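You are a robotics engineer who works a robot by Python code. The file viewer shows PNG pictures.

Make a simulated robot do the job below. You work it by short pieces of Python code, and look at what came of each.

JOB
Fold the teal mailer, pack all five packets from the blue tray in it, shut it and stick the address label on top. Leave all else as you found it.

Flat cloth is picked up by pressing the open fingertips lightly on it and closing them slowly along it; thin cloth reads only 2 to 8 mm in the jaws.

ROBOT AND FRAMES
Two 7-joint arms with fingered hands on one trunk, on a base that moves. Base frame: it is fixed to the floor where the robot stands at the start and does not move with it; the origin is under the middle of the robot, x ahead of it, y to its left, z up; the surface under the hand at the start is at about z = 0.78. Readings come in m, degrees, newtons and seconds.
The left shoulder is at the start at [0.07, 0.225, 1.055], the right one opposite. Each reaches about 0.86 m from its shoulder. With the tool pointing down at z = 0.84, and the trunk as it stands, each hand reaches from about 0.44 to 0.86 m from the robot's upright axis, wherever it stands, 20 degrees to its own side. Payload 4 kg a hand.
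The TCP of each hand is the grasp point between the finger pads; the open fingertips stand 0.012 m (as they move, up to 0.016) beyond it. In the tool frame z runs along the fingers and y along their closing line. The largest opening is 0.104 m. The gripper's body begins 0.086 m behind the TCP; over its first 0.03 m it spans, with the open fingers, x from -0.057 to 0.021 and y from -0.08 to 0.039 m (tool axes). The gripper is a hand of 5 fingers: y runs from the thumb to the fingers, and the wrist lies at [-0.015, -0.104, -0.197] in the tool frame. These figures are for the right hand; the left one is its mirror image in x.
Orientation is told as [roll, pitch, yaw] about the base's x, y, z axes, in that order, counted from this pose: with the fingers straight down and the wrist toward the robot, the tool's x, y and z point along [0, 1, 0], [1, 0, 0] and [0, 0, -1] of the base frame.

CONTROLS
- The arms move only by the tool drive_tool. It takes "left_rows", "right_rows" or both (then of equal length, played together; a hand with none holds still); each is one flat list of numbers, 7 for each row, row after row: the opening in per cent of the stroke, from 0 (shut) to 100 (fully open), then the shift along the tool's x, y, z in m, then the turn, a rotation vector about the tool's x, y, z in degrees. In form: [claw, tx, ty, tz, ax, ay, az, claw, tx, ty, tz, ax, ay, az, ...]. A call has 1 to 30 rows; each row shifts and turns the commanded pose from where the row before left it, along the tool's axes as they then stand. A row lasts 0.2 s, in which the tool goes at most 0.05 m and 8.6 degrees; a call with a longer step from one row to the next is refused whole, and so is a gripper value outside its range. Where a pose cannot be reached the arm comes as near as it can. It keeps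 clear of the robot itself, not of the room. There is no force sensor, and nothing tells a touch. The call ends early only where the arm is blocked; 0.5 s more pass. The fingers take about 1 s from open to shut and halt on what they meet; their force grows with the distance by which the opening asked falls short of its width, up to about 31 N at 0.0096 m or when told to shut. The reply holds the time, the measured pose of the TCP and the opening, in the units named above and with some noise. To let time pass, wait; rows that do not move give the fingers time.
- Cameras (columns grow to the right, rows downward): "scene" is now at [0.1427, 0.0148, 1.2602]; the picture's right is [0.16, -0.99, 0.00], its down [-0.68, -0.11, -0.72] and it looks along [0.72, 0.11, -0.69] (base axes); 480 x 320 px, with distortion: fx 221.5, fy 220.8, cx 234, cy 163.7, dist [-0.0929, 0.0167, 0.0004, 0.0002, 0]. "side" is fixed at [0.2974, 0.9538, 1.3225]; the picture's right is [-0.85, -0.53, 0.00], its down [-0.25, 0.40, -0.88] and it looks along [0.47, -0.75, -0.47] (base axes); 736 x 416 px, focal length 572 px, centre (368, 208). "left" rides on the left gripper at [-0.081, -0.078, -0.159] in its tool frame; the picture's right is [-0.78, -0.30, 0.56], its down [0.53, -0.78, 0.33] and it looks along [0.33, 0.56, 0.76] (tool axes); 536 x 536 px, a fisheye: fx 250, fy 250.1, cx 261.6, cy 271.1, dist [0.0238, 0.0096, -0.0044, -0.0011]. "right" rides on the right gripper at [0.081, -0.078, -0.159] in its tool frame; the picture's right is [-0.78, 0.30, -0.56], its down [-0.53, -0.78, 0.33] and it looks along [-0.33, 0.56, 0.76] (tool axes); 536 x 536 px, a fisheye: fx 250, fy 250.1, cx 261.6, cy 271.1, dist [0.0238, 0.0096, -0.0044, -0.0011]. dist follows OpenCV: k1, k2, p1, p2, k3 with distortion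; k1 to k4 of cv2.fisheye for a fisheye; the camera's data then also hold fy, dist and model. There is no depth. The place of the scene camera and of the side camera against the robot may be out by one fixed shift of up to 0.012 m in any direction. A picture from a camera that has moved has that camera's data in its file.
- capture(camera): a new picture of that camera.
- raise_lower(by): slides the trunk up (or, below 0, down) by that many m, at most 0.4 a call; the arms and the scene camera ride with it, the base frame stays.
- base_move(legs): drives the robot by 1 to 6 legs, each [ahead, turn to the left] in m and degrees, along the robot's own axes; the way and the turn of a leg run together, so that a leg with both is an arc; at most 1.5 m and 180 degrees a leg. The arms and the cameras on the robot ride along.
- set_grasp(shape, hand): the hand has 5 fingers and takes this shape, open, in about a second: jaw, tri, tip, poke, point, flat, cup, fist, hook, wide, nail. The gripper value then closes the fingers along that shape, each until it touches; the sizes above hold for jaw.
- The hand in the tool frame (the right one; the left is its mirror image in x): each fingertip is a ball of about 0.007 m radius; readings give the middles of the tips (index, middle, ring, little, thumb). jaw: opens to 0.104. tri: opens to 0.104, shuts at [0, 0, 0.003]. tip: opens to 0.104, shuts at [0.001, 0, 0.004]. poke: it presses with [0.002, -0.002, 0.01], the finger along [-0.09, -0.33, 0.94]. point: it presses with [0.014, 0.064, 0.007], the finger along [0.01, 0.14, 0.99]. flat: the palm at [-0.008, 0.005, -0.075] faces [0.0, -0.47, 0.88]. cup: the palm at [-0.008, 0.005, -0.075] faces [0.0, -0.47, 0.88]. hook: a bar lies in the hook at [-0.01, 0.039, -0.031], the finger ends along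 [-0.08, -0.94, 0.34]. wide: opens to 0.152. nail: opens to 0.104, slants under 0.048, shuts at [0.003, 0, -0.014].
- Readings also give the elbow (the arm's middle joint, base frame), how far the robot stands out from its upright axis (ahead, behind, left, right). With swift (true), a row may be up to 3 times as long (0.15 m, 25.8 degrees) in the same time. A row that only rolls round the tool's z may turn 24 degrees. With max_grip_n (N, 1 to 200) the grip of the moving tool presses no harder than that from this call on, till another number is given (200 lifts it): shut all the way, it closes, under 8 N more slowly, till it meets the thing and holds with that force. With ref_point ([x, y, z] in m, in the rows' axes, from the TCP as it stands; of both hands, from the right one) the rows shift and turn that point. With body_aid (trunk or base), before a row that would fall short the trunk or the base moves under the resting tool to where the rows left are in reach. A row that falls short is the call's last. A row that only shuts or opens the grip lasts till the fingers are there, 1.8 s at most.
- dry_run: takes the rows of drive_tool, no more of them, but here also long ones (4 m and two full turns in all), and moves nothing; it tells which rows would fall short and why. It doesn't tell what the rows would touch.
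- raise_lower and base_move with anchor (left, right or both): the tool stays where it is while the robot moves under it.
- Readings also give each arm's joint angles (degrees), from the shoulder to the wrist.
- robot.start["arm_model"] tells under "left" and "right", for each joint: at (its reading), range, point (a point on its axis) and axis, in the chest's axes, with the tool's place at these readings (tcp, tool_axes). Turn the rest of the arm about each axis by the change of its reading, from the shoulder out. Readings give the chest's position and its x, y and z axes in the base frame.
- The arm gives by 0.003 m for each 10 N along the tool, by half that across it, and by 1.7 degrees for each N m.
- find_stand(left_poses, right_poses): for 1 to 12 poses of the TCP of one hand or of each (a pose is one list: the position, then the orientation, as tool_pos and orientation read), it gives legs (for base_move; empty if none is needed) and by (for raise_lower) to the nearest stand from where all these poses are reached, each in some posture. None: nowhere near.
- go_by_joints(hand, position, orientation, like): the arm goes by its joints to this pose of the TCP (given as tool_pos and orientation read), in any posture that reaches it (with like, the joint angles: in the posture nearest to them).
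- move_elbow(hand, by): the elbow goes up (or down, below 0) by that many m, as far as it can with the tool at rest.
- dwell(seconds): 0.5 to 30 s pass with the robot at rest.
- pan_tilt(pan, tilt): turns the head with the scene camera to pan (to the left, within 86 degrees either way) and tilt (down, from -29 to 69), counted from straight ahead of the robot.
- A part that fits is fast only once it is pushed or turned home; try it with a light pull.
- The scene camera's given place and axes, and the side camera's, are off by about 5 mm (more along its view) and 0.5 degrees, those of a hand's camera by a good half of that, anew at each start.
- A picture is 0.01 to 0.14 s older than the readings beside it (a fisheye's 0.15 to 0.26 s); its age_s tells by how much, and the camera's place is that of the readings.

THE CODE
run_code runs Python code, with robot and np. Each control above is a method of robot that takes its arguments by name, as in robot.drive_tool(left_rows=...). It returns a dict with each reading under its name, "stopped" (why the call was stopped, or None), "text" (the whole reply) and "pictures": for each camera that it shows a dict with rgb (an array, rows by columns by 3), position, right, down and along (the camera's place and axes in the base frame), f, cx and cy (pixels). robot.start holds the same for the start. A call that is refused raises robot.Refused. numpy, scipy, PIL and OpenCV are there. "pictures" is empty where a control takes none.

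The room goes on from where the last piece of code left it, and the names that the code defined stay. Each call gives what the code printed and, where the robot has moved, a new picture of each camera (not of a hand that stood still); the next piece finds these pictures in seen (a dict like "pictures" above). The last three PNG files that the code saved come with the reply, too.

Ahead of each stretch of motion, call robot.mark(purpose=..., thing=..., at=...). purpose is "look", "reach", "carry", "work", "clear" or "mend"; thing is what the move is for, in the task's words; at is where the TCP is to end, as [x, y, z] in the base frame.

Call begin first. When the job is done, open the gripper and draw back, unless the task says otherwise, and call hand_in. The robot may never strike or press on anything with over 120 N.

Request:
begin()

```text
The code runs in /workdir/runs/start0.
time: 0.0
left_tool_pos: [0.4561, 0.3164, 1.0289]
left_orientation: [0.1, 0.0, 0.0]
left_width: 0.1037
left_shape: jaw
left_fingertips: [[-0.0073, 0.0582, 0.0031], [0.0104, 0.0589, 0.0044], [0.0279, 0.0594, 0.0006], [0.0432, 0.0568, -0.019], [0.0, -0.0583, 0.0019]]
left_joint angles: [63.4, 57.1, -17.6, 121.8, 69.9, -115.1, 40.0]
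left_elbow: [0.2458, 0.5003, 0.9898]
right_tool_pos: [0.606, -0.0676, 1.0131]
right_orientation: [0.0, 0.1, -0.1]
right_width: 0.1035
right_shape: jaw
right_fingertips: [[0.0059, 0.0589, 0.0036], [-0.0105, 0.0588, 0.0041], [-0.0276, 0.0586, 0.0004], [-0.043, 0.0566, -0.0188], [-0.0004, -0.059, 0.0017]]
right_joint angles: [85.6, 18.9, -55.1, 89.9, 49.7, -104.7, 53.3]
right_elbow: [0.3876, -0.3146, 1.0435]
trunk travel left (down, up): [-0.55, 0.39]
robot x, y, heading: [-0.0029, 0.0024, -0.0]
stands out: [0.683, 0.27, 0.58, 0.393]
chest position: [0.0, -0.0011, 1.0555]
chest axes: [[1.0, 0.0, -0.0002], [0.0, 1.0, -0.0001], [0.0002, 0.0001, 1.0]]
head pan, tilt: [9.0, 43.6]
at 0 s; pictures: scene, right, left, side
```

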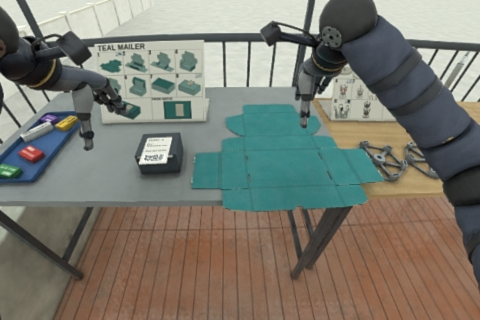

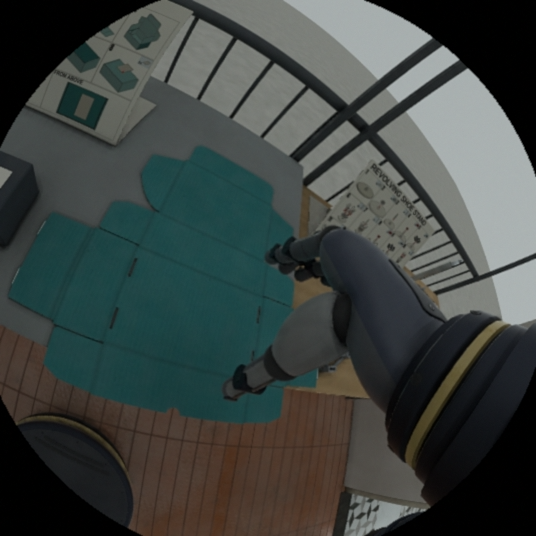

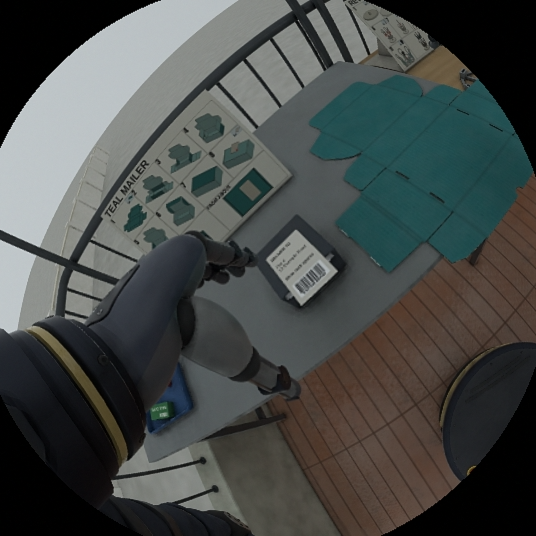

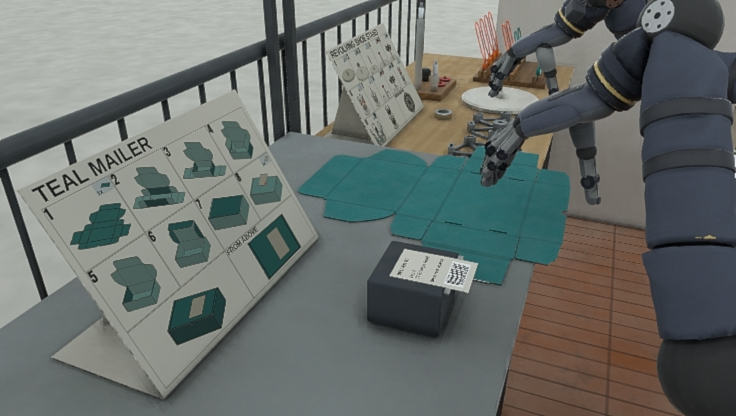

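```python
import cv2, json, pickle
from PIL import Image
S=robot.start
print(S.keys())
for k,v in S.items():
    if k not in('pictures','text'): print(k,v)
for k,p in S['pictures'].items():
    print(k,{a:(b if a!='rgb' else b.shape) for a,b in p.items()})
def up(img,box=None,s=3,name='a.png'):
    if box is not None:
        x0,y0,x1,y1=box; img=img[y0:y1,x0:x1]
    im=cv2.resize(np.ascontiguousarray(img),None,fx=s,fy=s,interpolation=cv2.INTER_CUBIC)
    Image.fromarray(im).save(name)
P0=S['pictures']
up(P0['side']['rgb'],(0,80,340,410),4,'card.png')
up(P0['scene']['rgb'],None,3,'scene.png')
up(P0['side']['rgb'],(280,120,600,350),4,'side.png')
```

```text
dict_keys(['stopped', 'text', 'time', 'left_tool_pos', 'left_orientation', 'left_width', 'left_shape', 'left_fingertips', 'left_joint angles', 'left_elbow', 'right_tool_pos', 'right_orientation', 'right_width', 'right_shape', 'right_fingertips', 'right_joint angles', 'right_elbow', 'trunk travel left (down, up)', 'robot x, y, heading', 'stands out', 'chest position', 'chest axes', 'head pan, tilt', 'pictures', 'arm_model'])
stopped None
time 0.0
left_tool_pos [0.4561, 0.3164, 1.0289]
left_orientation [0.1, 0.0, 0.0]
left_width 0.1037
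left_shape jaw
left_fingertips [[-0.0073, 0.0582, 0.0031], [0.0104, 0.0589, 0.0044], [0.0279, 0.0594, 0.0006], [0.0432, 0.0568, -0.019], [0.0, -0.0583, 0.0019]]
left_joint angles [63.4, 57.1, -17.6, 121.8, 69.9, -115.1, 40.0]
left_elbow [0.2458, 0.5003, 0.9898]
right_tool_pos [0.606, -0.0676, 1.0131]
right_orientation [0.0, 0.1, -0.1]
right_width 0.1035
right_shape jaw
right_fingertips [[0.0059, 0.0589, 0.0036], [-0.0105, 0.0588, 0.0041], [-0.0276, 0.0586, 0.0004], [-0.043, 0.0566, -0.0188], [-0.0004, -0.059, 0.0017]]
right_joint angles [85.6, 18.9, -55.1, 89.9, 49.7, -104.7, 53.3]
right_elbow [0.3876, -0.3146, 1.0435]
trunk travel left (down, up) [-0.55, 0.39]
robot x, y, heading [-0.0029, 0.0024, -0.0]
stands out [0.683, 0.27, 0.58, 0.393]
chest position [0.0, -0.0011, 1.0555]
chest axes [[1.0, 0.0, -0.0002], [0.0, 1.0, -0.0001], [0.0002, 0.0001, 1.0]]
head pan, tilt [9.0, 43.6]
arm_model {'left': {'at': [63.36, 57.05, -17.61, 121.82, 69.95, -115.06, 40.02], 'range': [[-66.0, 170.0], [-23.0, 147.0], [-147.0, 147.0], [2.0, 144.0], [-164.0, 164.0], [-115.0, 115.0], [-172.0, 172.0]], 'point': [[0.0698, 0.1549, 0.0001], [0.0698, 0.2249, 0.0001], [0.1179, 0.308, -0.024], [0.2433, 0.4985, -0.0655], [0.2882, 0.4533, 0.0131], [0.3513, 0.3305, 0.1724], [0.3844, 0.3305, 0.1285]], 'axis': [[0.0, -1.0, -0.0001], [0.4482, -0.0001, 0.8939], [-0.4862, -0.8392, 0.2437], [0.5794, -0.5183, -0.629], [-0.2995, 0.5823, -0.7558], [-0.5134, -0.7661, -0.3868], [-0.6016, -0.0001, 0.7988]], 'slides': [False, False, False, False, False, False, False], 'tcp': [0.4557, 0.3155, -0.0249], 'tool_axes': [[-0.0003, 1.0, -0.0001], [1.0, 0.0003, -0.0003], [-0.0003, -0.0001, -1.0]]}, 'right': {'at': [85.59, 18.87, -55.09, 89.94, 49.68, -104.72, 53.31], 'range': [[-66.0, 170.0], [-23.0, 147.0], [-147.0, 147.0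], [2.0, 144.0], [-164.0, 164.0], [-115.0, 115.0], [-172.0, 172.0]], 'point': [[0.0698, -0.1551, 0.0001], [0.0698, -0.2251, 0.0001], [0.1632, -0.2572, -0.0071], [0.3873, -0.3164, -0.0129], [0.4369, -0.2459, 0.0402], [0.5021, -0.0824, 0.1562], [0.5351, -0.0825, 0.1123]], 'axis': [[0.0, -1.0, -0.0001], [-0.0767, 0.0001, -0.9971], [0.9434, -0.3235, -0.0727], [-0.1217, -0.5417, 0.8317], [0.3093, 0.7755, 0.5503], [0.6404, -0.5977, 0.4823], [0.6013, -0.0004, -0.799]], 'slides': [False, False, False, False, False, False, False], 'tcp': [0.6064, -0.0675, -0.0411], 'tool_axes': [[0.0004, 1.0, -0.0002], [1.0, -0.0004, -0.0006], [-0.0006, -0.0002, -1.0]]}}
scene {'position': array([0.1427, 0.0148, 1.2602]), 'right': array([ 1.563e-01, -9.877e-01,  1.000e-04]), 'down': array([-0.6813, -0.1079, -0.724 ]), 'along': array([ 0.7151,  0.1131, -0.6898]), 'f': 221.5, 'cx': 234.0, 'cy': 163.7, 'fy': 220.8, 'dist': array([-0.0929,  0.0167,  0.0004,  0.0002,  0.    ]), 'model': 'radial', 'age_s': 0.041, 'rgb': (320, 480, 3)}
right {'position': array([0.5294, 0.0137, 1.1725]), 'right': array([ 0.2962, -0.7771,  0.5554]), 'down': array([-0.778 , -0.5336, -0.3316]), 'along': array([ 0.554 , -0.3338, -0.7626]), 'f': 250.0, 'cx': 261.6, 'cy': 271.1, 'fy': 250.1, 'dist': array([ 0.0238,  0.0096, -0.0044, -0.0011]), 'model': 'fisheye', 'age_s': 0.234, 'rgb': (536, 536, 3)}
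left {'position': array([0.3778, 0.234 , 1.1899]), 'right': array([-0.2958, -0.7762, -0.5568]), 'down': array([-0.7763,  0.535 , -0.3334]), 'along': array([ 0.5567,  0.3335, -0.7608]), 'f': 250.0, 'cx': 261.6, 'cy': 271.1, 'fy': 250.1, 'dist': array([ 0.0238,  0.0096, -0.0044, -0.0011]), 'model': 'fisheye', 'age_s': 0.214, 'rgb': (536, 536, 3)}
side {'position': array([0.2974, 0.9538, 1.3225]), 'right': array([-0.8479, -0.5301,  0.    ]), 'down': array([-0.2513,  0.4019, -0.8805]), 'along': array([ 0.4668, -0.7466, -0.474 ]), 'f': 571.5, 'cx': 368.0, 'cy': 208.0, 'age_s': 0.11, 'rgb': (416, 736, 3)}
at 0 s; pictures: card.png, scene.png, side.png
```

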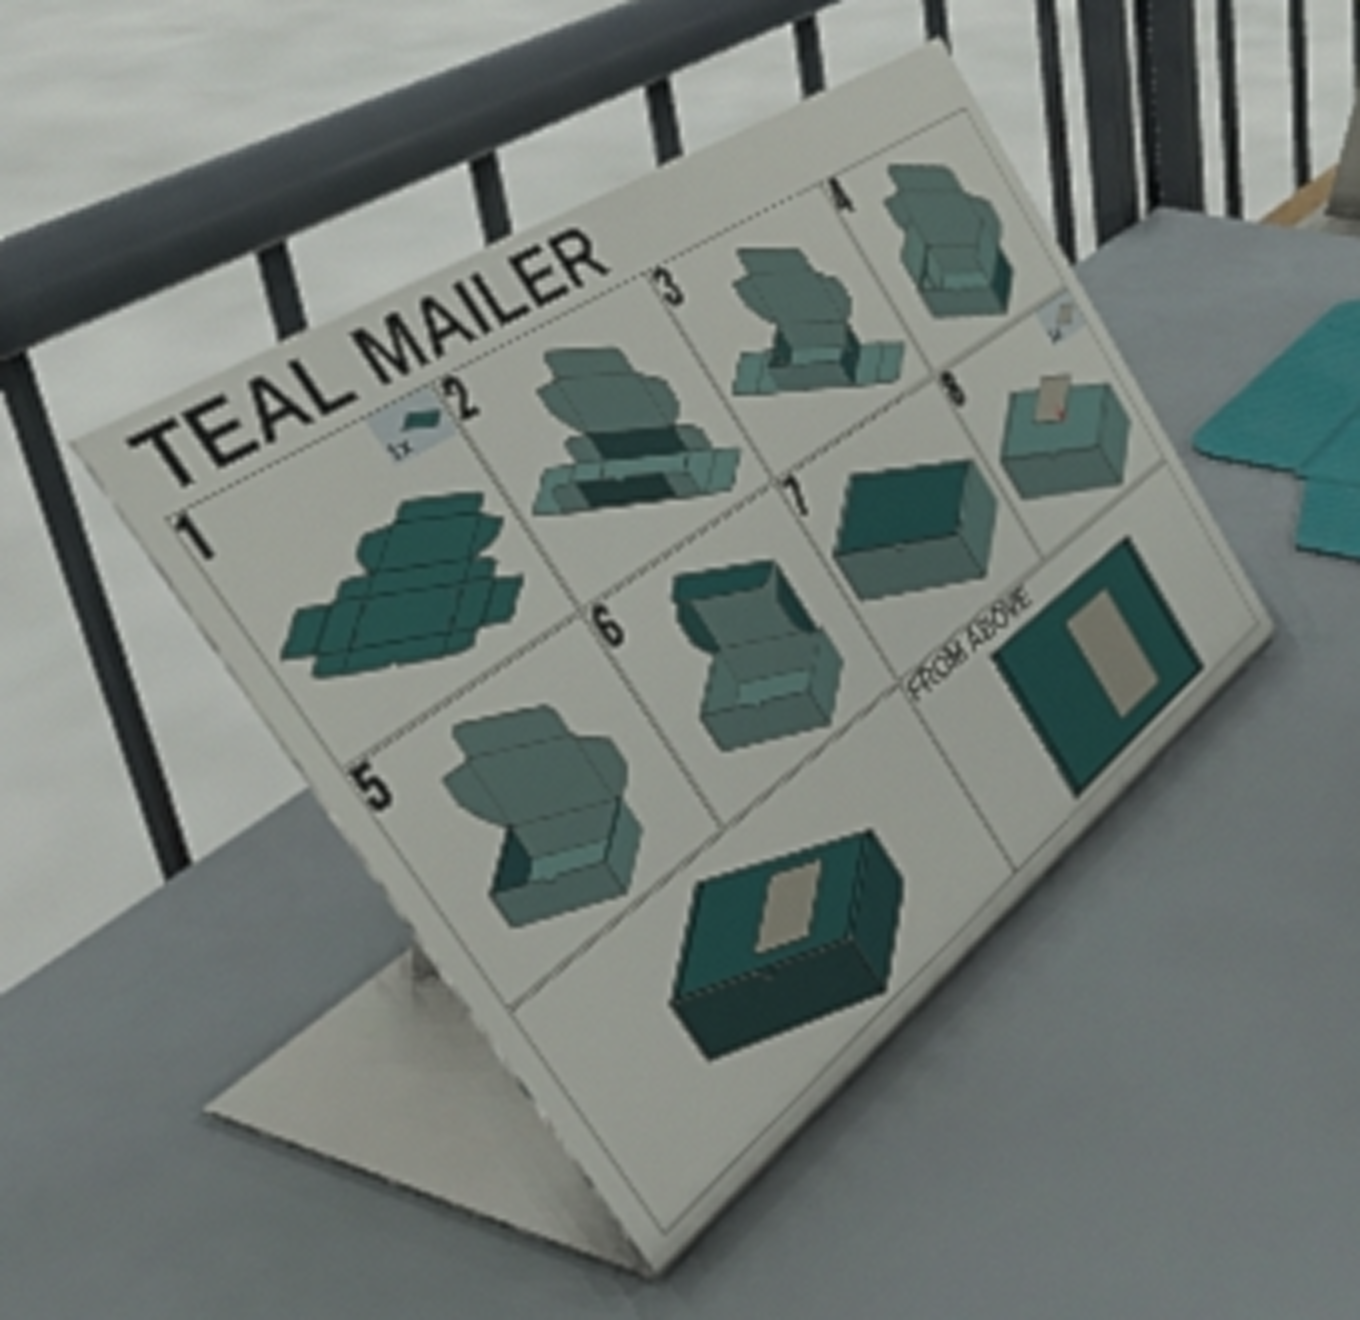

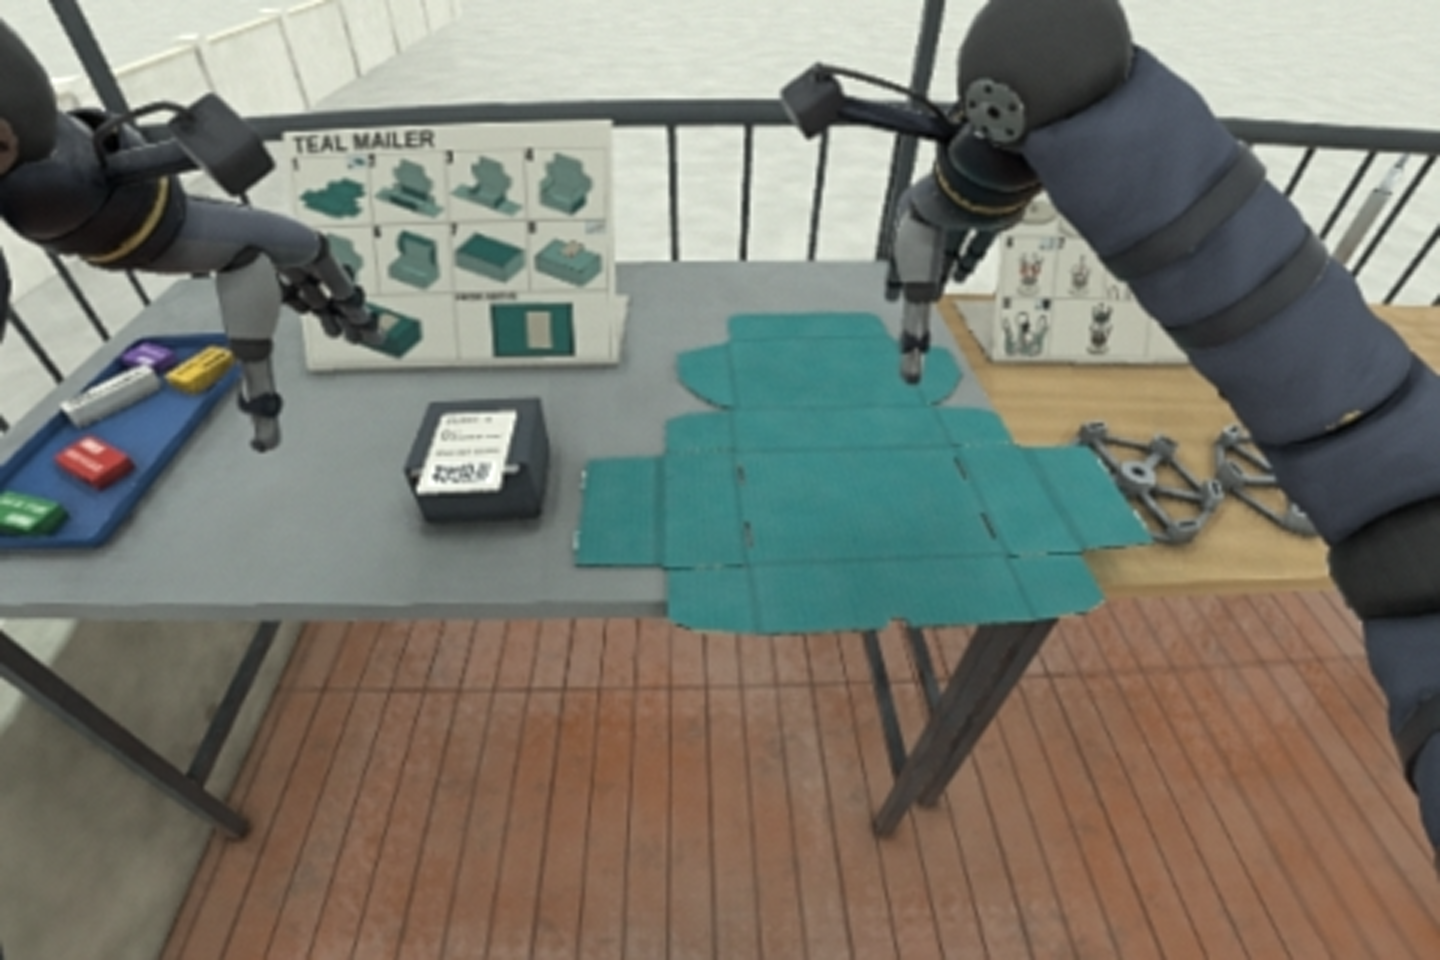

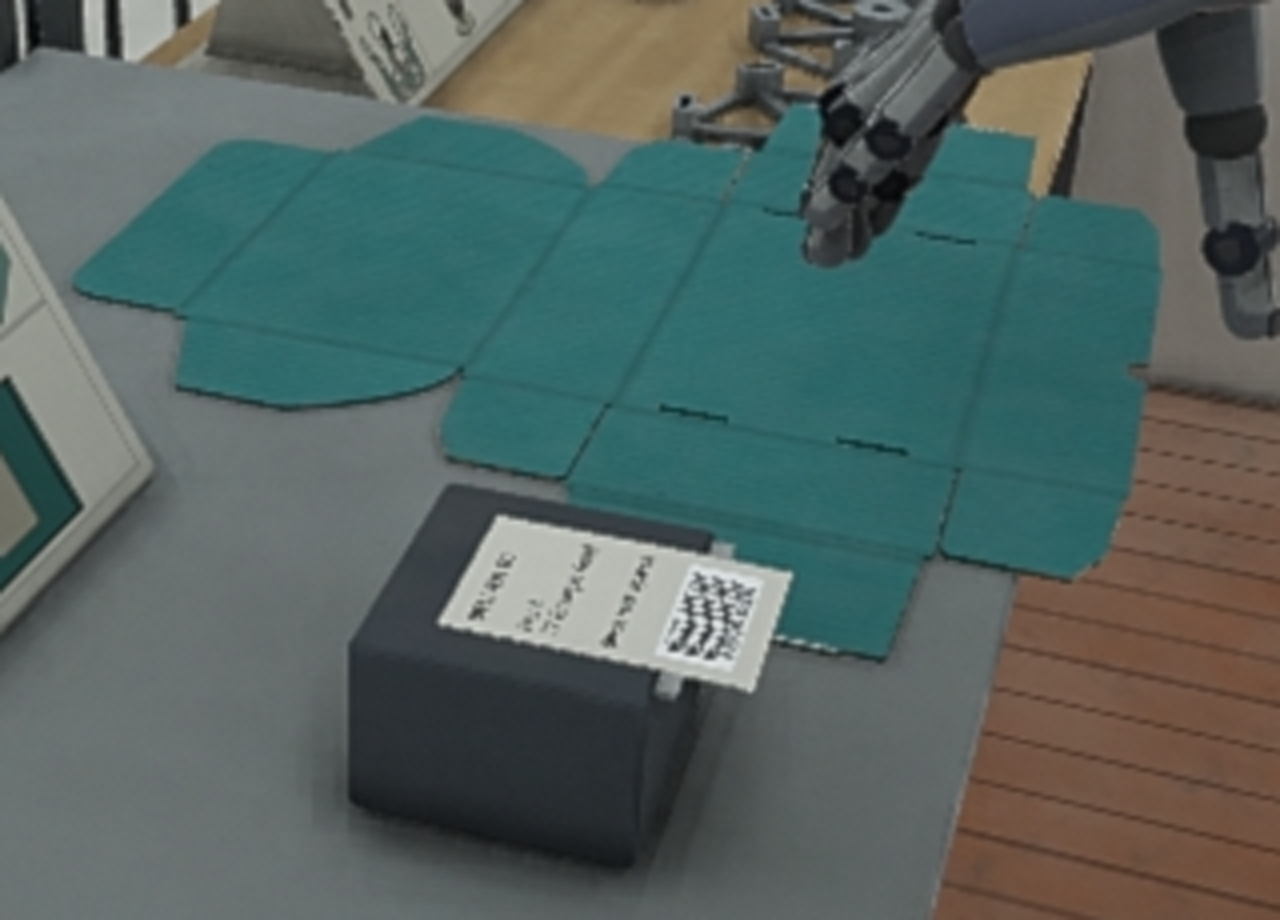

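```python
from scipy.spatial.transform import Rotation as Rot
from scipy.optimize import least_squares
np.set_printoptions(precision=4,suppress=True,linewidth=160)
def proj(c,P):
    P=np.asarray(P,float); sh=P.shape[:-1]; P=P.reshape(-1,3)
    d=P-c['position']
    X=d@c['right'];Y=d@c['down'];Z=d@c['along']
    fx=c['f'];fy=c.get('fy',fx);m=c.get('model')
    if m=='fisheye':
        r=np.hypot(X,Y);th=np.arctan2(r,Z);k=c['dist']
        td=th*(1+k[0]*th**2+k[1]*th**4+k[2]*th**6+k[3]*th**8)
        s=td/np.maximum(r,1e-12);x=X*s;y=Y*s
        bad=th>1.45
    else:
        x=X/Z;y=Y/Z;bad=Z<=0.01
        if m=='radial':
            k1,k2,p1,p2,k3=c['dist'];r2=x*x+y*y;g=1+k1*r2+k2*r2**2+k3*r2**3
            x,y=x*g+2*p1*x*y+p2*(r2+2*x*x),y*g+p1*(r2+2*y*y)+2*p2*x*y
    u=fx*x+c['cx'];v=fy*y+c['cy']
    u=np.where(bad,-1e4,u);v=np.where(bad,-1e4,v)
    return np.stack([u,v],-1).reshape(sh+(2,))
def ray(c,uv):
    uv=np.asarray(uv,float).reshape(-1,1,2)
    K=np.array([[c['f'],0,c['cx']],[0,c.get('fy',c['f']),c['cy']],[0,0,1]])
    m=c.get('model')
    if m=='fisheye':
        x=(uv[:,0,0]-K[0,2])/K[0,0];y=(uv[:,0,1]-K[1,2])/K[1,1];td=np.hypot(x,y);th=td.copy();k=c['dist']
        for _ in range(30): th=td/(1+k[0]*th**2+k[1]*th**4+k[2]*th**6+k[3]*th**8)
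        s=np.sin(th)/np.maximum(td,1e-12);v=np.stack([x*s,y*s,np.cos(th)],-1)
    else:
        if m=='radial': n=cv2.undistortPointsIter(uv,K,np.array(c['dist']),None,None,(3,50,1e-9))[:,0]
        else: n=(uv[:,0]-K[:2,2])/[K[0,0],K[1,1]]
        v=np.c_[n,np.ones(len(n))]
    d=v[:,:1]*c['right']+v[:,1:2]*c['down']+v[:,2:]*c['along']
    return d/np.linalg.norm(d,axis=1,keepdims=True)
def onz(c,uv,z):
    d=ray(c,uv);t=(z-c['position'][2])/d[:,2]
    return c['position']+d*t[:,None]
def tri(obs):
    A=np.zeros((3,3));b=np.zeros(3)
    for c,uv in obs:
        d=ray(c,uv)[0];M=np.eye(3)-np.outer(d,d);A+=M;b+=M@c['position']
    p=np.linalg.solve(A,b)
    return p,[np.round(proj(c,p)-np.array(uv),1) for c,uv in obs]
def top(c,z,xr,yr,res=0.0005,grid=0.05,name=None,gain=1.0):
    xs=np.arange(xr[1],xr[0],-res);ys=np.arange(yr[1],yr[0],-res)
    X,Y=np.meshgrid(xs,ys,indexing='ij')
    uv=proj(c,np.stack([X,Y,np.full_like(X,z)],-1)).astype(np.float32)
    im=cv2.remap(c['rgb'],uv[...,0],uv[...,1],cv2.INTER_CUBIC)
    im=np.clip(im.astype(float)*gain,0,255).astype(np.uint8)
    if grid:
        for x in np.arange(np.ceil(xr[0]/grid)*grid,xr[1],grid):
            r=int(round((xr[1]-x)/res));cv2.line(im,(0,r),(12,r),(255,255,0),1);cv2.putText(im,'%.2f'%x,(14,r+4),0,0.45,(255,255,0),1)
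            for y in np.arange(np.ceil(yr[0]/grid)*grid,yr[1],grid):
                cc=int(round((yr[1]-y)/res));cv2.drawMarker(im,(cc,r),(255,255,0),0,5,1)
        for y in np.arange(np.ceil(yr[0]/grid)*grid,yr[1],grid):
            cc=int(round((yr[1]-y)/res));cv2.putText(im,'%.2f'%y,(cc-18,14),0,0.45,(255,255,0),1)
    if name: Image.fromarray(im).save(name)
    return im
top(P0['scene'],0.78,(0.38,0.98),(-0.40,0.25),name='t_scene.png')
top(P0['right'],0.78,(0.38,0.98),(-0.40,0.25),name='t_right.png',gain=1.6)
top(P0['side'],0.78,(0.38,0.98),(-0.40,0.25),name='t_side.png',gain=1.3)
```

```text
at 0 s; pictures: t_scene.png, t_right.png, t_side.png
```

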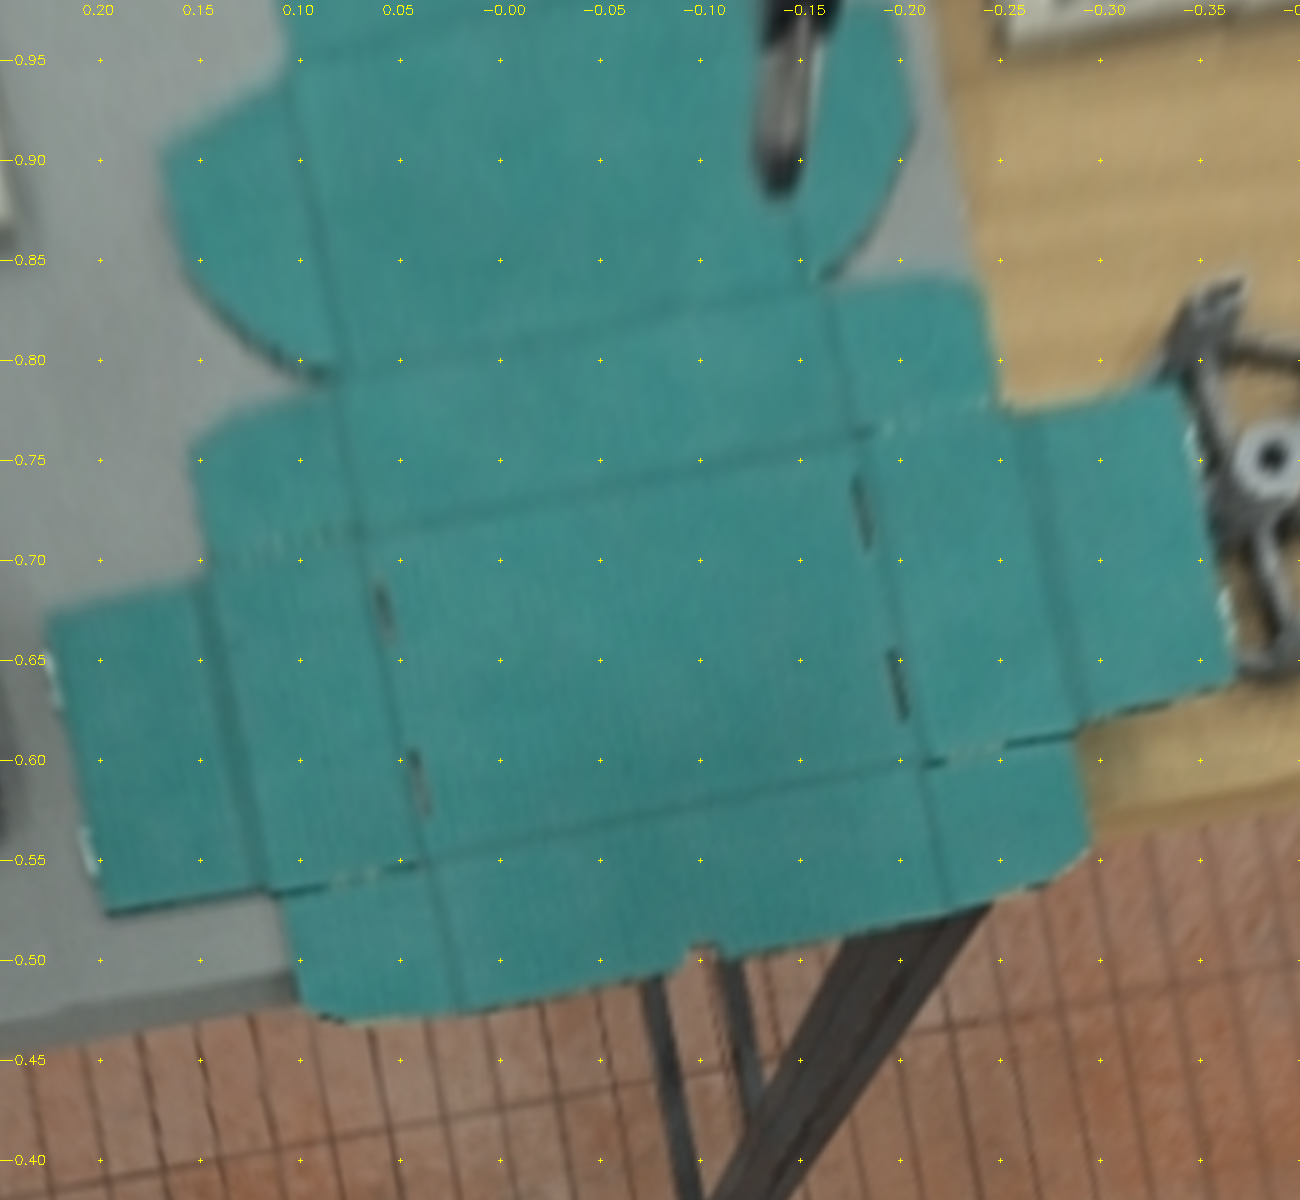

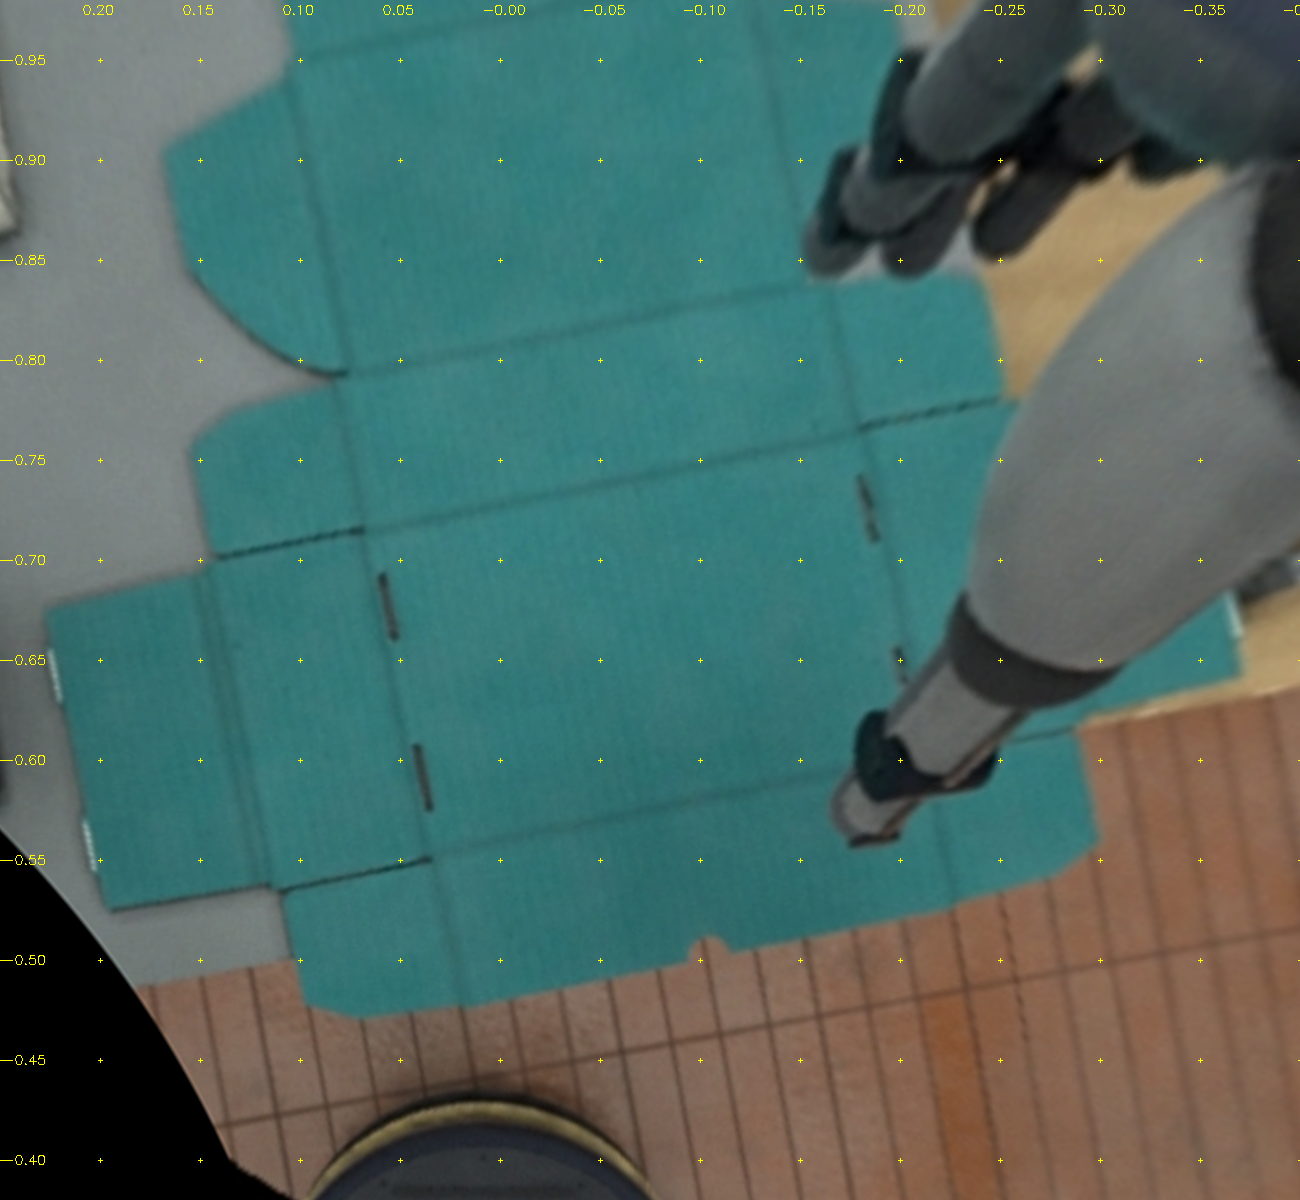

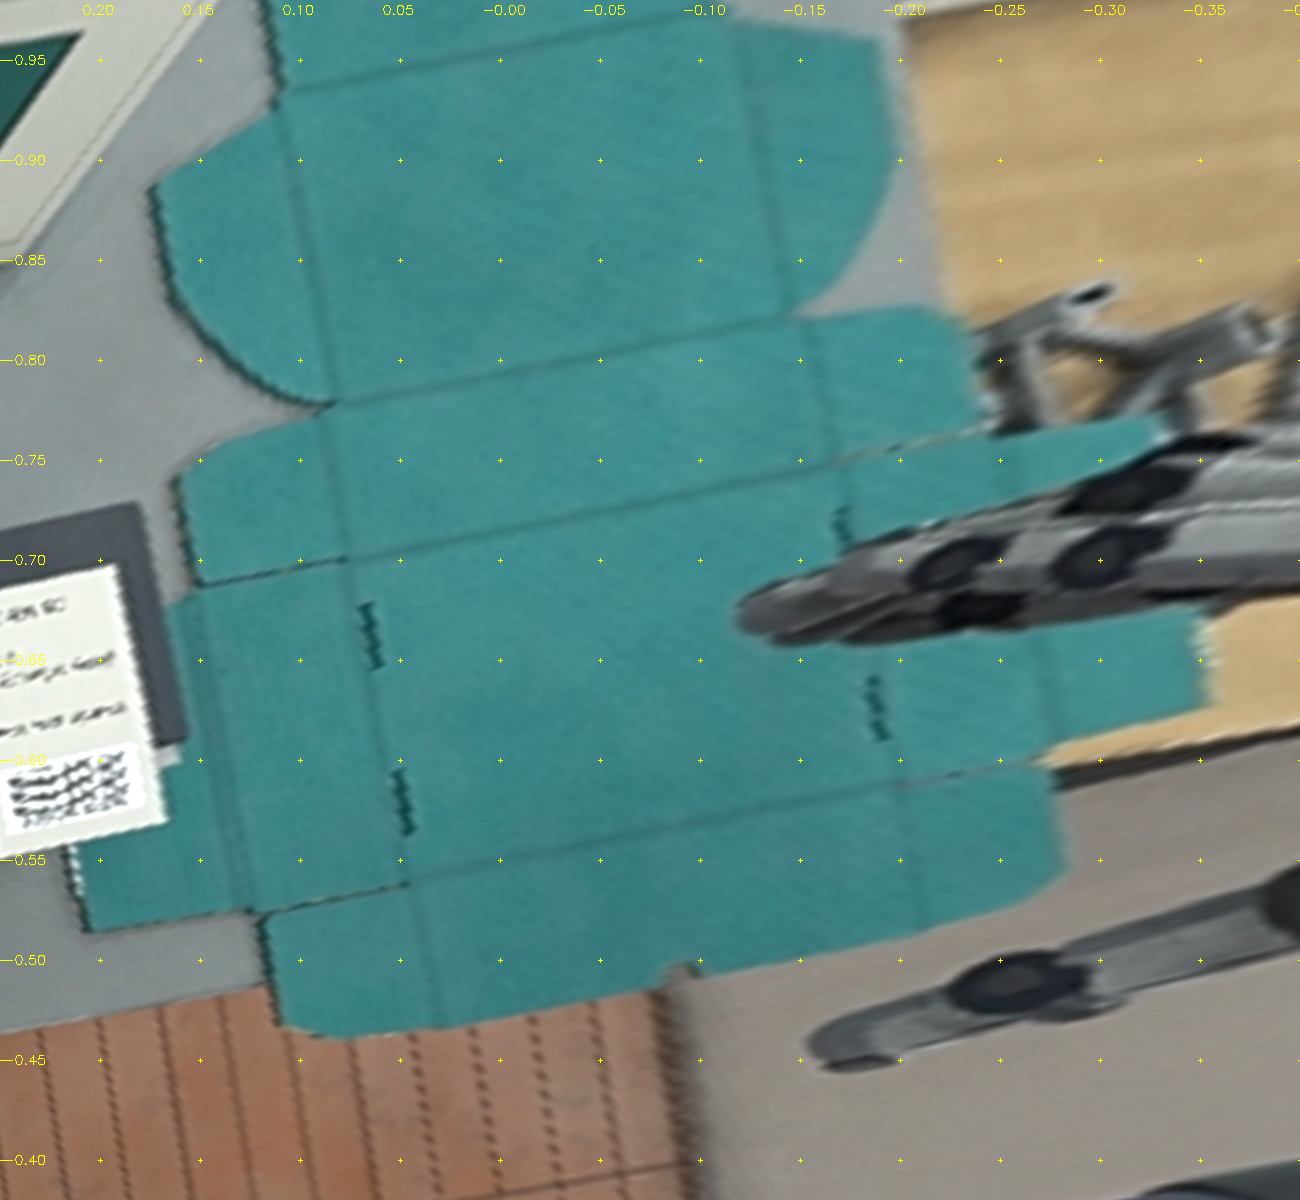

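```python
def avg(cam,n=6):
    ps=[robot.capture(camera=cam)['pictures'][cam] for _ in range(n)]
    c=dict(ps[-1]);c['rgb']=np.mean([p['rgb'] for p in ps],0).round().astype(np.uint8)
    for k in('position','right','down','along'): c[k]=np.mean([p[k] for p in ps],0)
    return c
A0={k:avg(k) for k in('scene','side','left','right')}
for k in A0: print(k,A0[k]['position'],A0[k]['along'])
src=np.float32([[70,440],[942,38],[1275,630],[655,1278]])/4+np.float32([0,80])-0.375
dst=np.float32([[0,0],[1500,0],[1500,1150],[0,1150]])
H=cv2.getPerspectiveTransform(src,dst)
Image.fromarray(np.clip(cv2.warpPerspective(A0['side']['rgb'],H,(1500,1150),flags=cv2.INTER_CUBIC)*1.5,0,255).astype(np.uint8)).save('card.png')
up(np.clip(A0['left']['rgb']*1.6,0,255).astype(np.uint8),(90,80,310,270),7,'card2.png')
top(A0['left'],0.78,(0.38,1.1),(-0.30,0.50),res=0.0006,name='t_left.png',gain=1.6)
```

```text
scene [0.1427 0.0148 1.2602] [ 0.7151  0.1131 -0.6898]
side [0.2974 0.9538 1.3225] [ 0.4668 -0.7466 -0.474 ]
left [0.3778 0.234  1.1899] [ 0.5567  0.3335 -0.7608]
right [0.5294 0.0137 1.1725] [ 0.554  -0.3338 -0.7626]
at 0 s; pictures: card.png, card2.png, t_left.png
```

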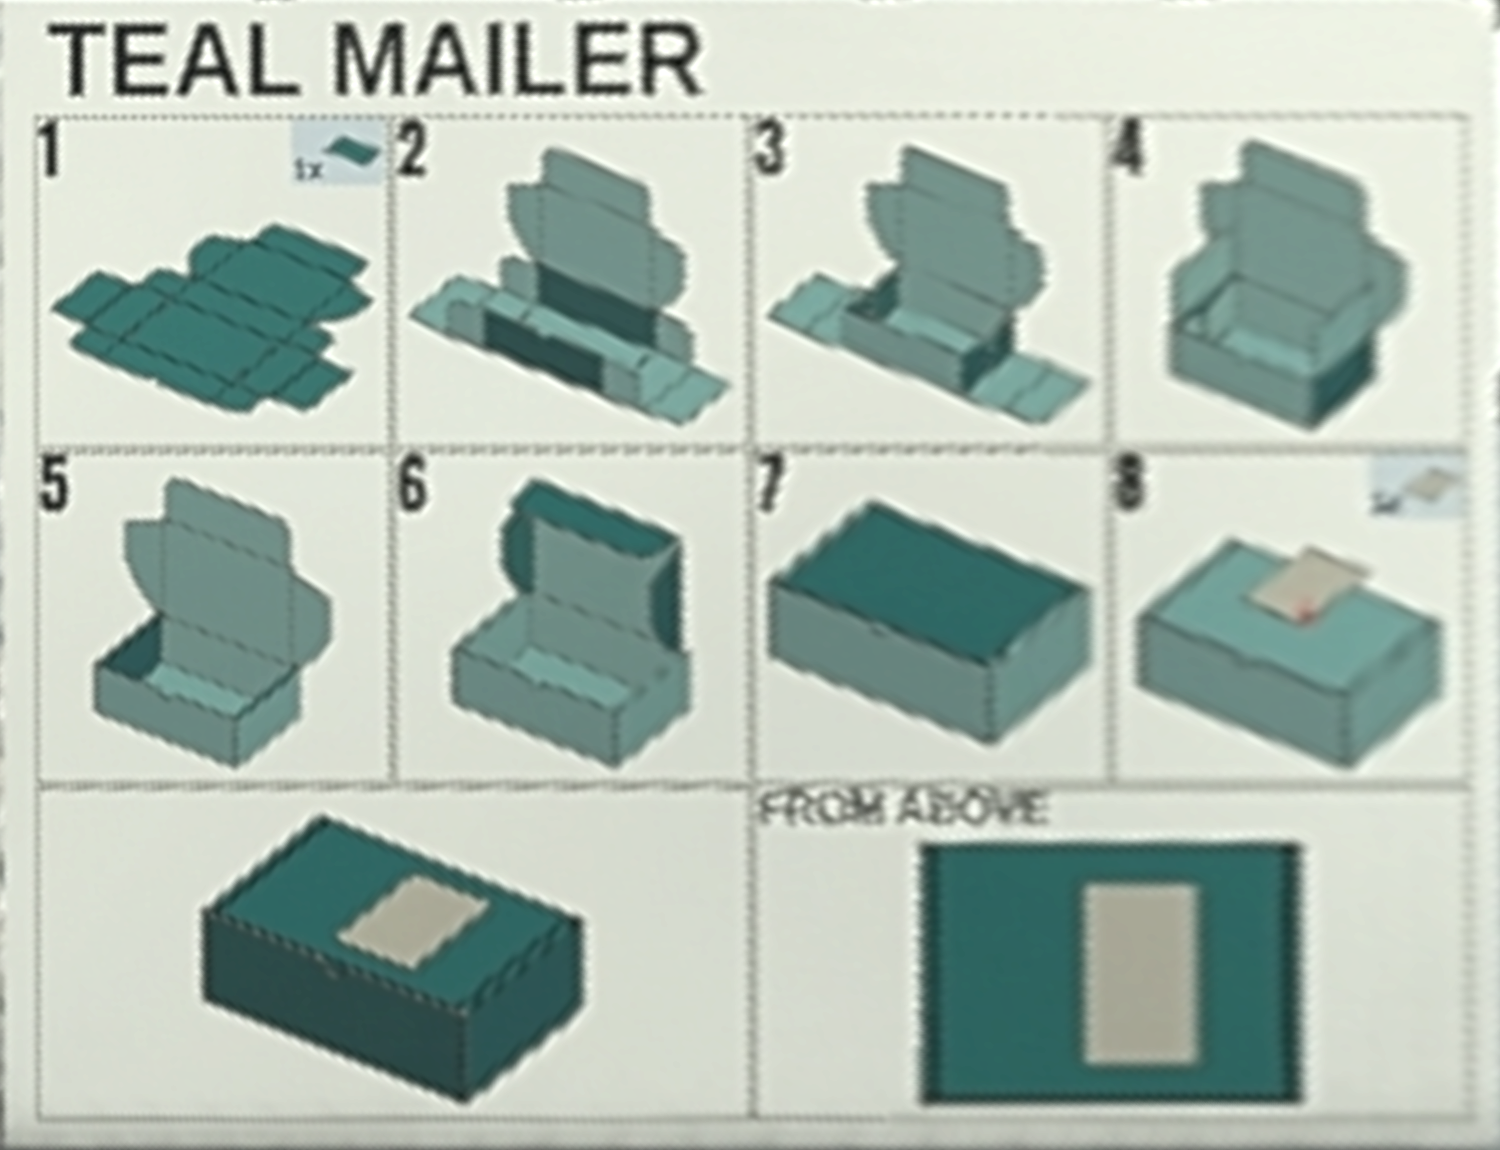

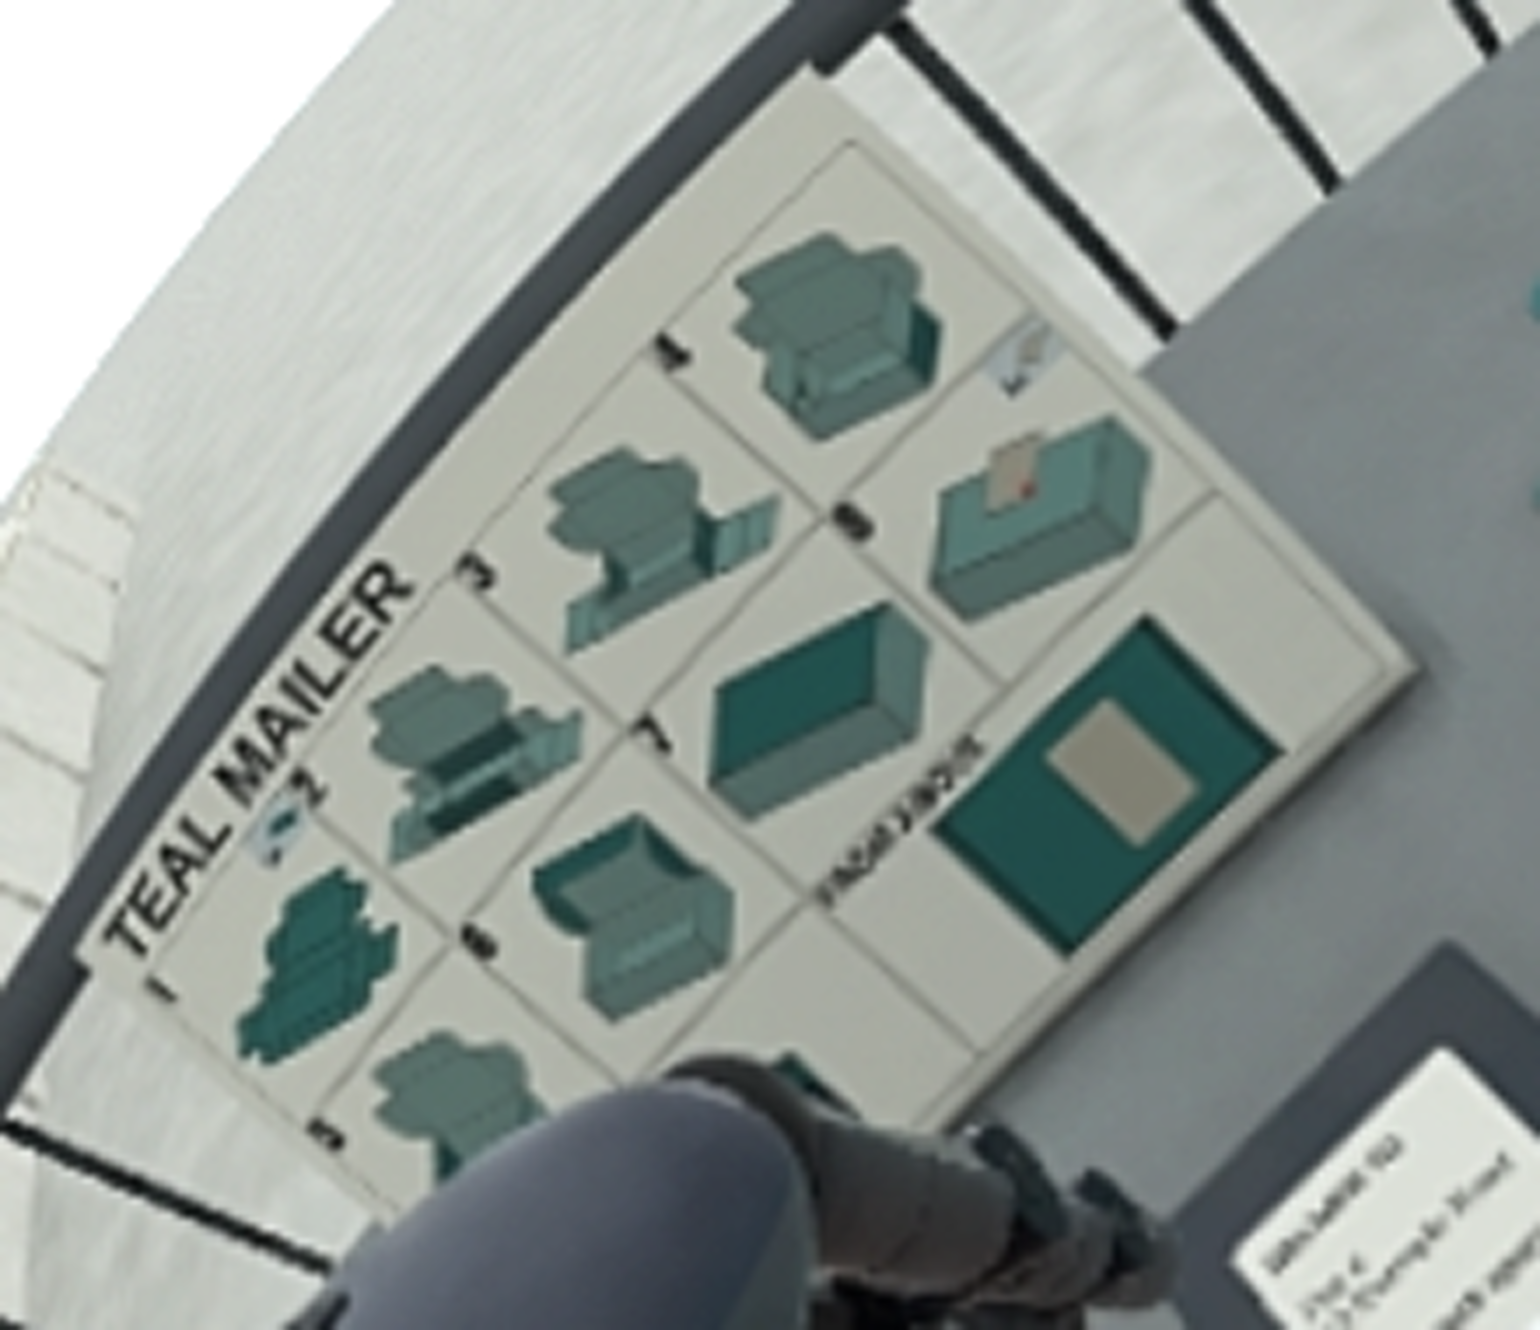

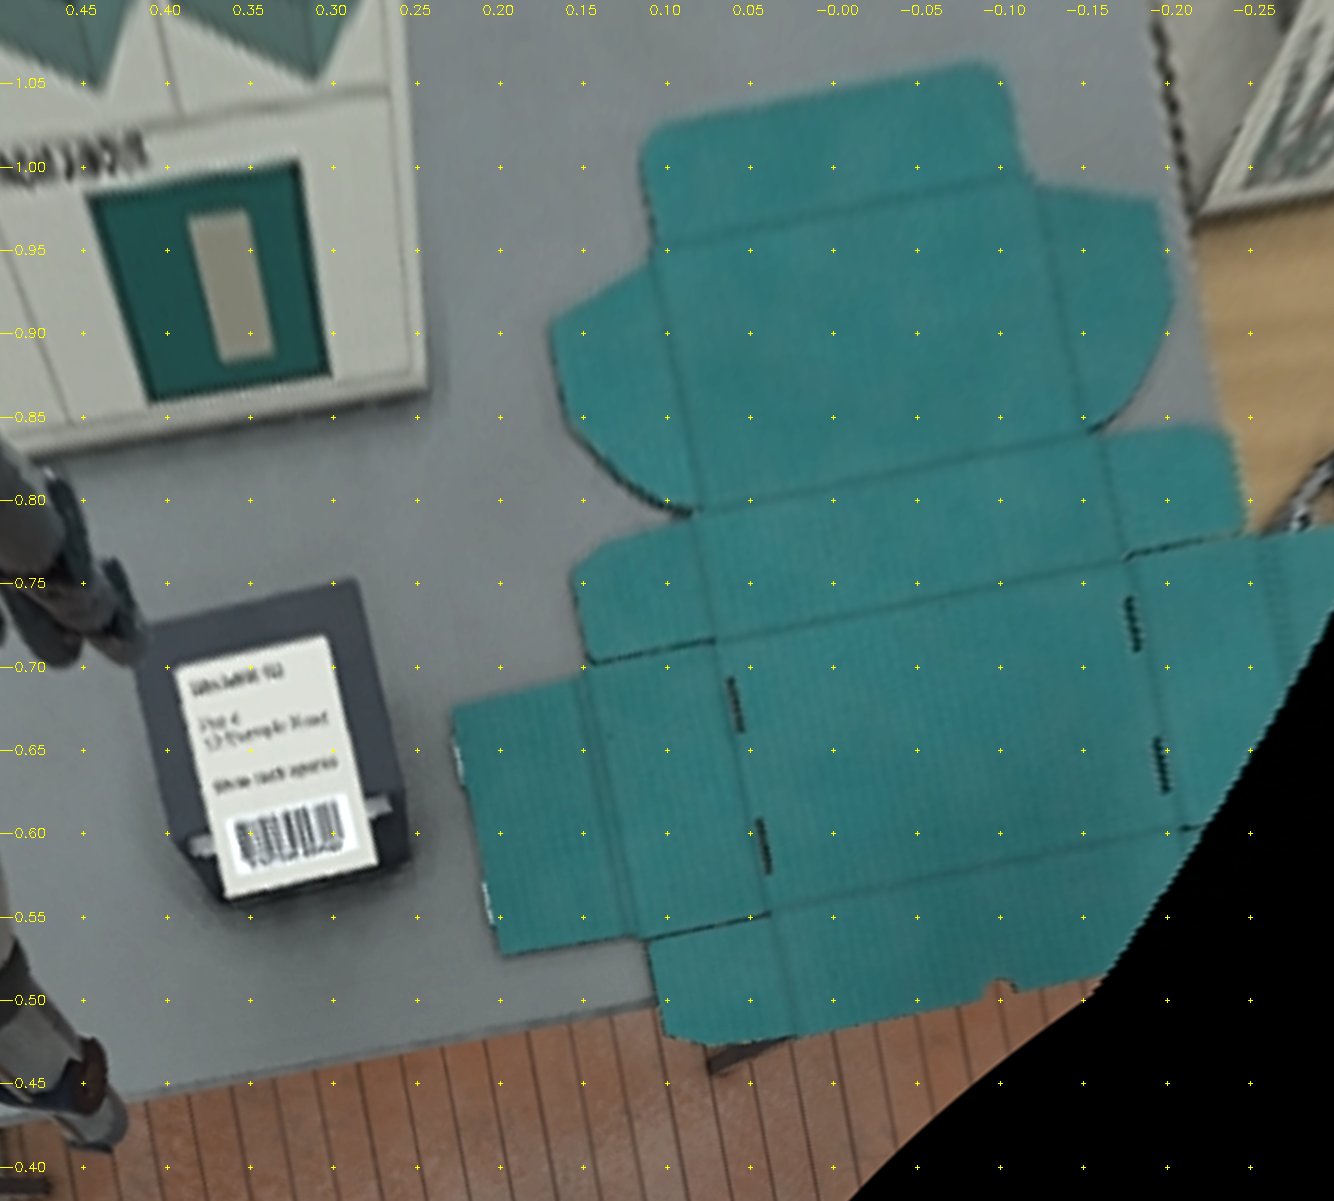

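```python
class Fr:
    def __init__(s,o,yaw):
        s.o=np.array(o,float);s.yaw=yaw;s.R=Rot.from_euler('z',yaw,degrees=True).as_matrix()
    def w(s,p): return np.asarray(p,float)@s.R.T+s.o
    def l(s,p): return (np.asarray(p,float)-s.o)@s.R
B=Fr([0.658,-0.072,0.78],10.8)
def topb(c,F,h,ur,vr,res=0.0005,grid=0.05,name=None,gain=1.0):
    xs=np.arange(ur[1],ur[0],-res);ys=np.arange(vr[1],vr[0],-res)
    X,Y=np.meshgrid(xs,ys,indexing='ij')
    uv=proj(c,F.w(np.stack([X,Y,np.full_like(X,h)],-1))).astype(np.float32)
    im=cv2.remap(c['rgb'],uv[...,0],uv[...,1],cv2.INTER_CUBIC)
    im=np.clip(im.astype(float)*gain,0,255).astype(np.uint8)
    if grid:
        for x in np.arange(np.ceil(ur[0]/grid)*grid,ur[1],grid):
            r=int(round((ur[1]-x)/res));cv2.putText(im,'%.2f'%x,(2,r+4),0,0.45,(255,255,0),1)
            for y in np.arange(np.ceil(vr[0]/grid)*grid,vr[1],grid):
                cc=int(round((vr[1]-y)/res));cv2.drawMarker(im,(cc,r),(255,255,0),0,5,1)
        for y in np.arange(np.ceil(vr[0]/grid)*grid,vr[1],grid):
            cc=int(round((vr[1]-y)/res));cv2.putText(im,'%.2f'%y,(cc-18,14),0,0.45,(255,255,0),1)
    if name: Image.fromarray(im).save(name)
    return im
topb(A0['right'],B,0.0,(-0.2,0.45),(-0.35,0.35),name='b1.png',gain=1.7)
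topb(A0['scene'],B,0.0,(-0.2,0.45),(-0.35,0.35),name='b2.png',gain=1.2)
topb(A0['left'],B,0.0,(-0.2,0.45),(-0.25,0.5),name='b3.png',gain=1.7);
```

```text
at 0 s; pictures: b1.png, b2.png, b3.png
```

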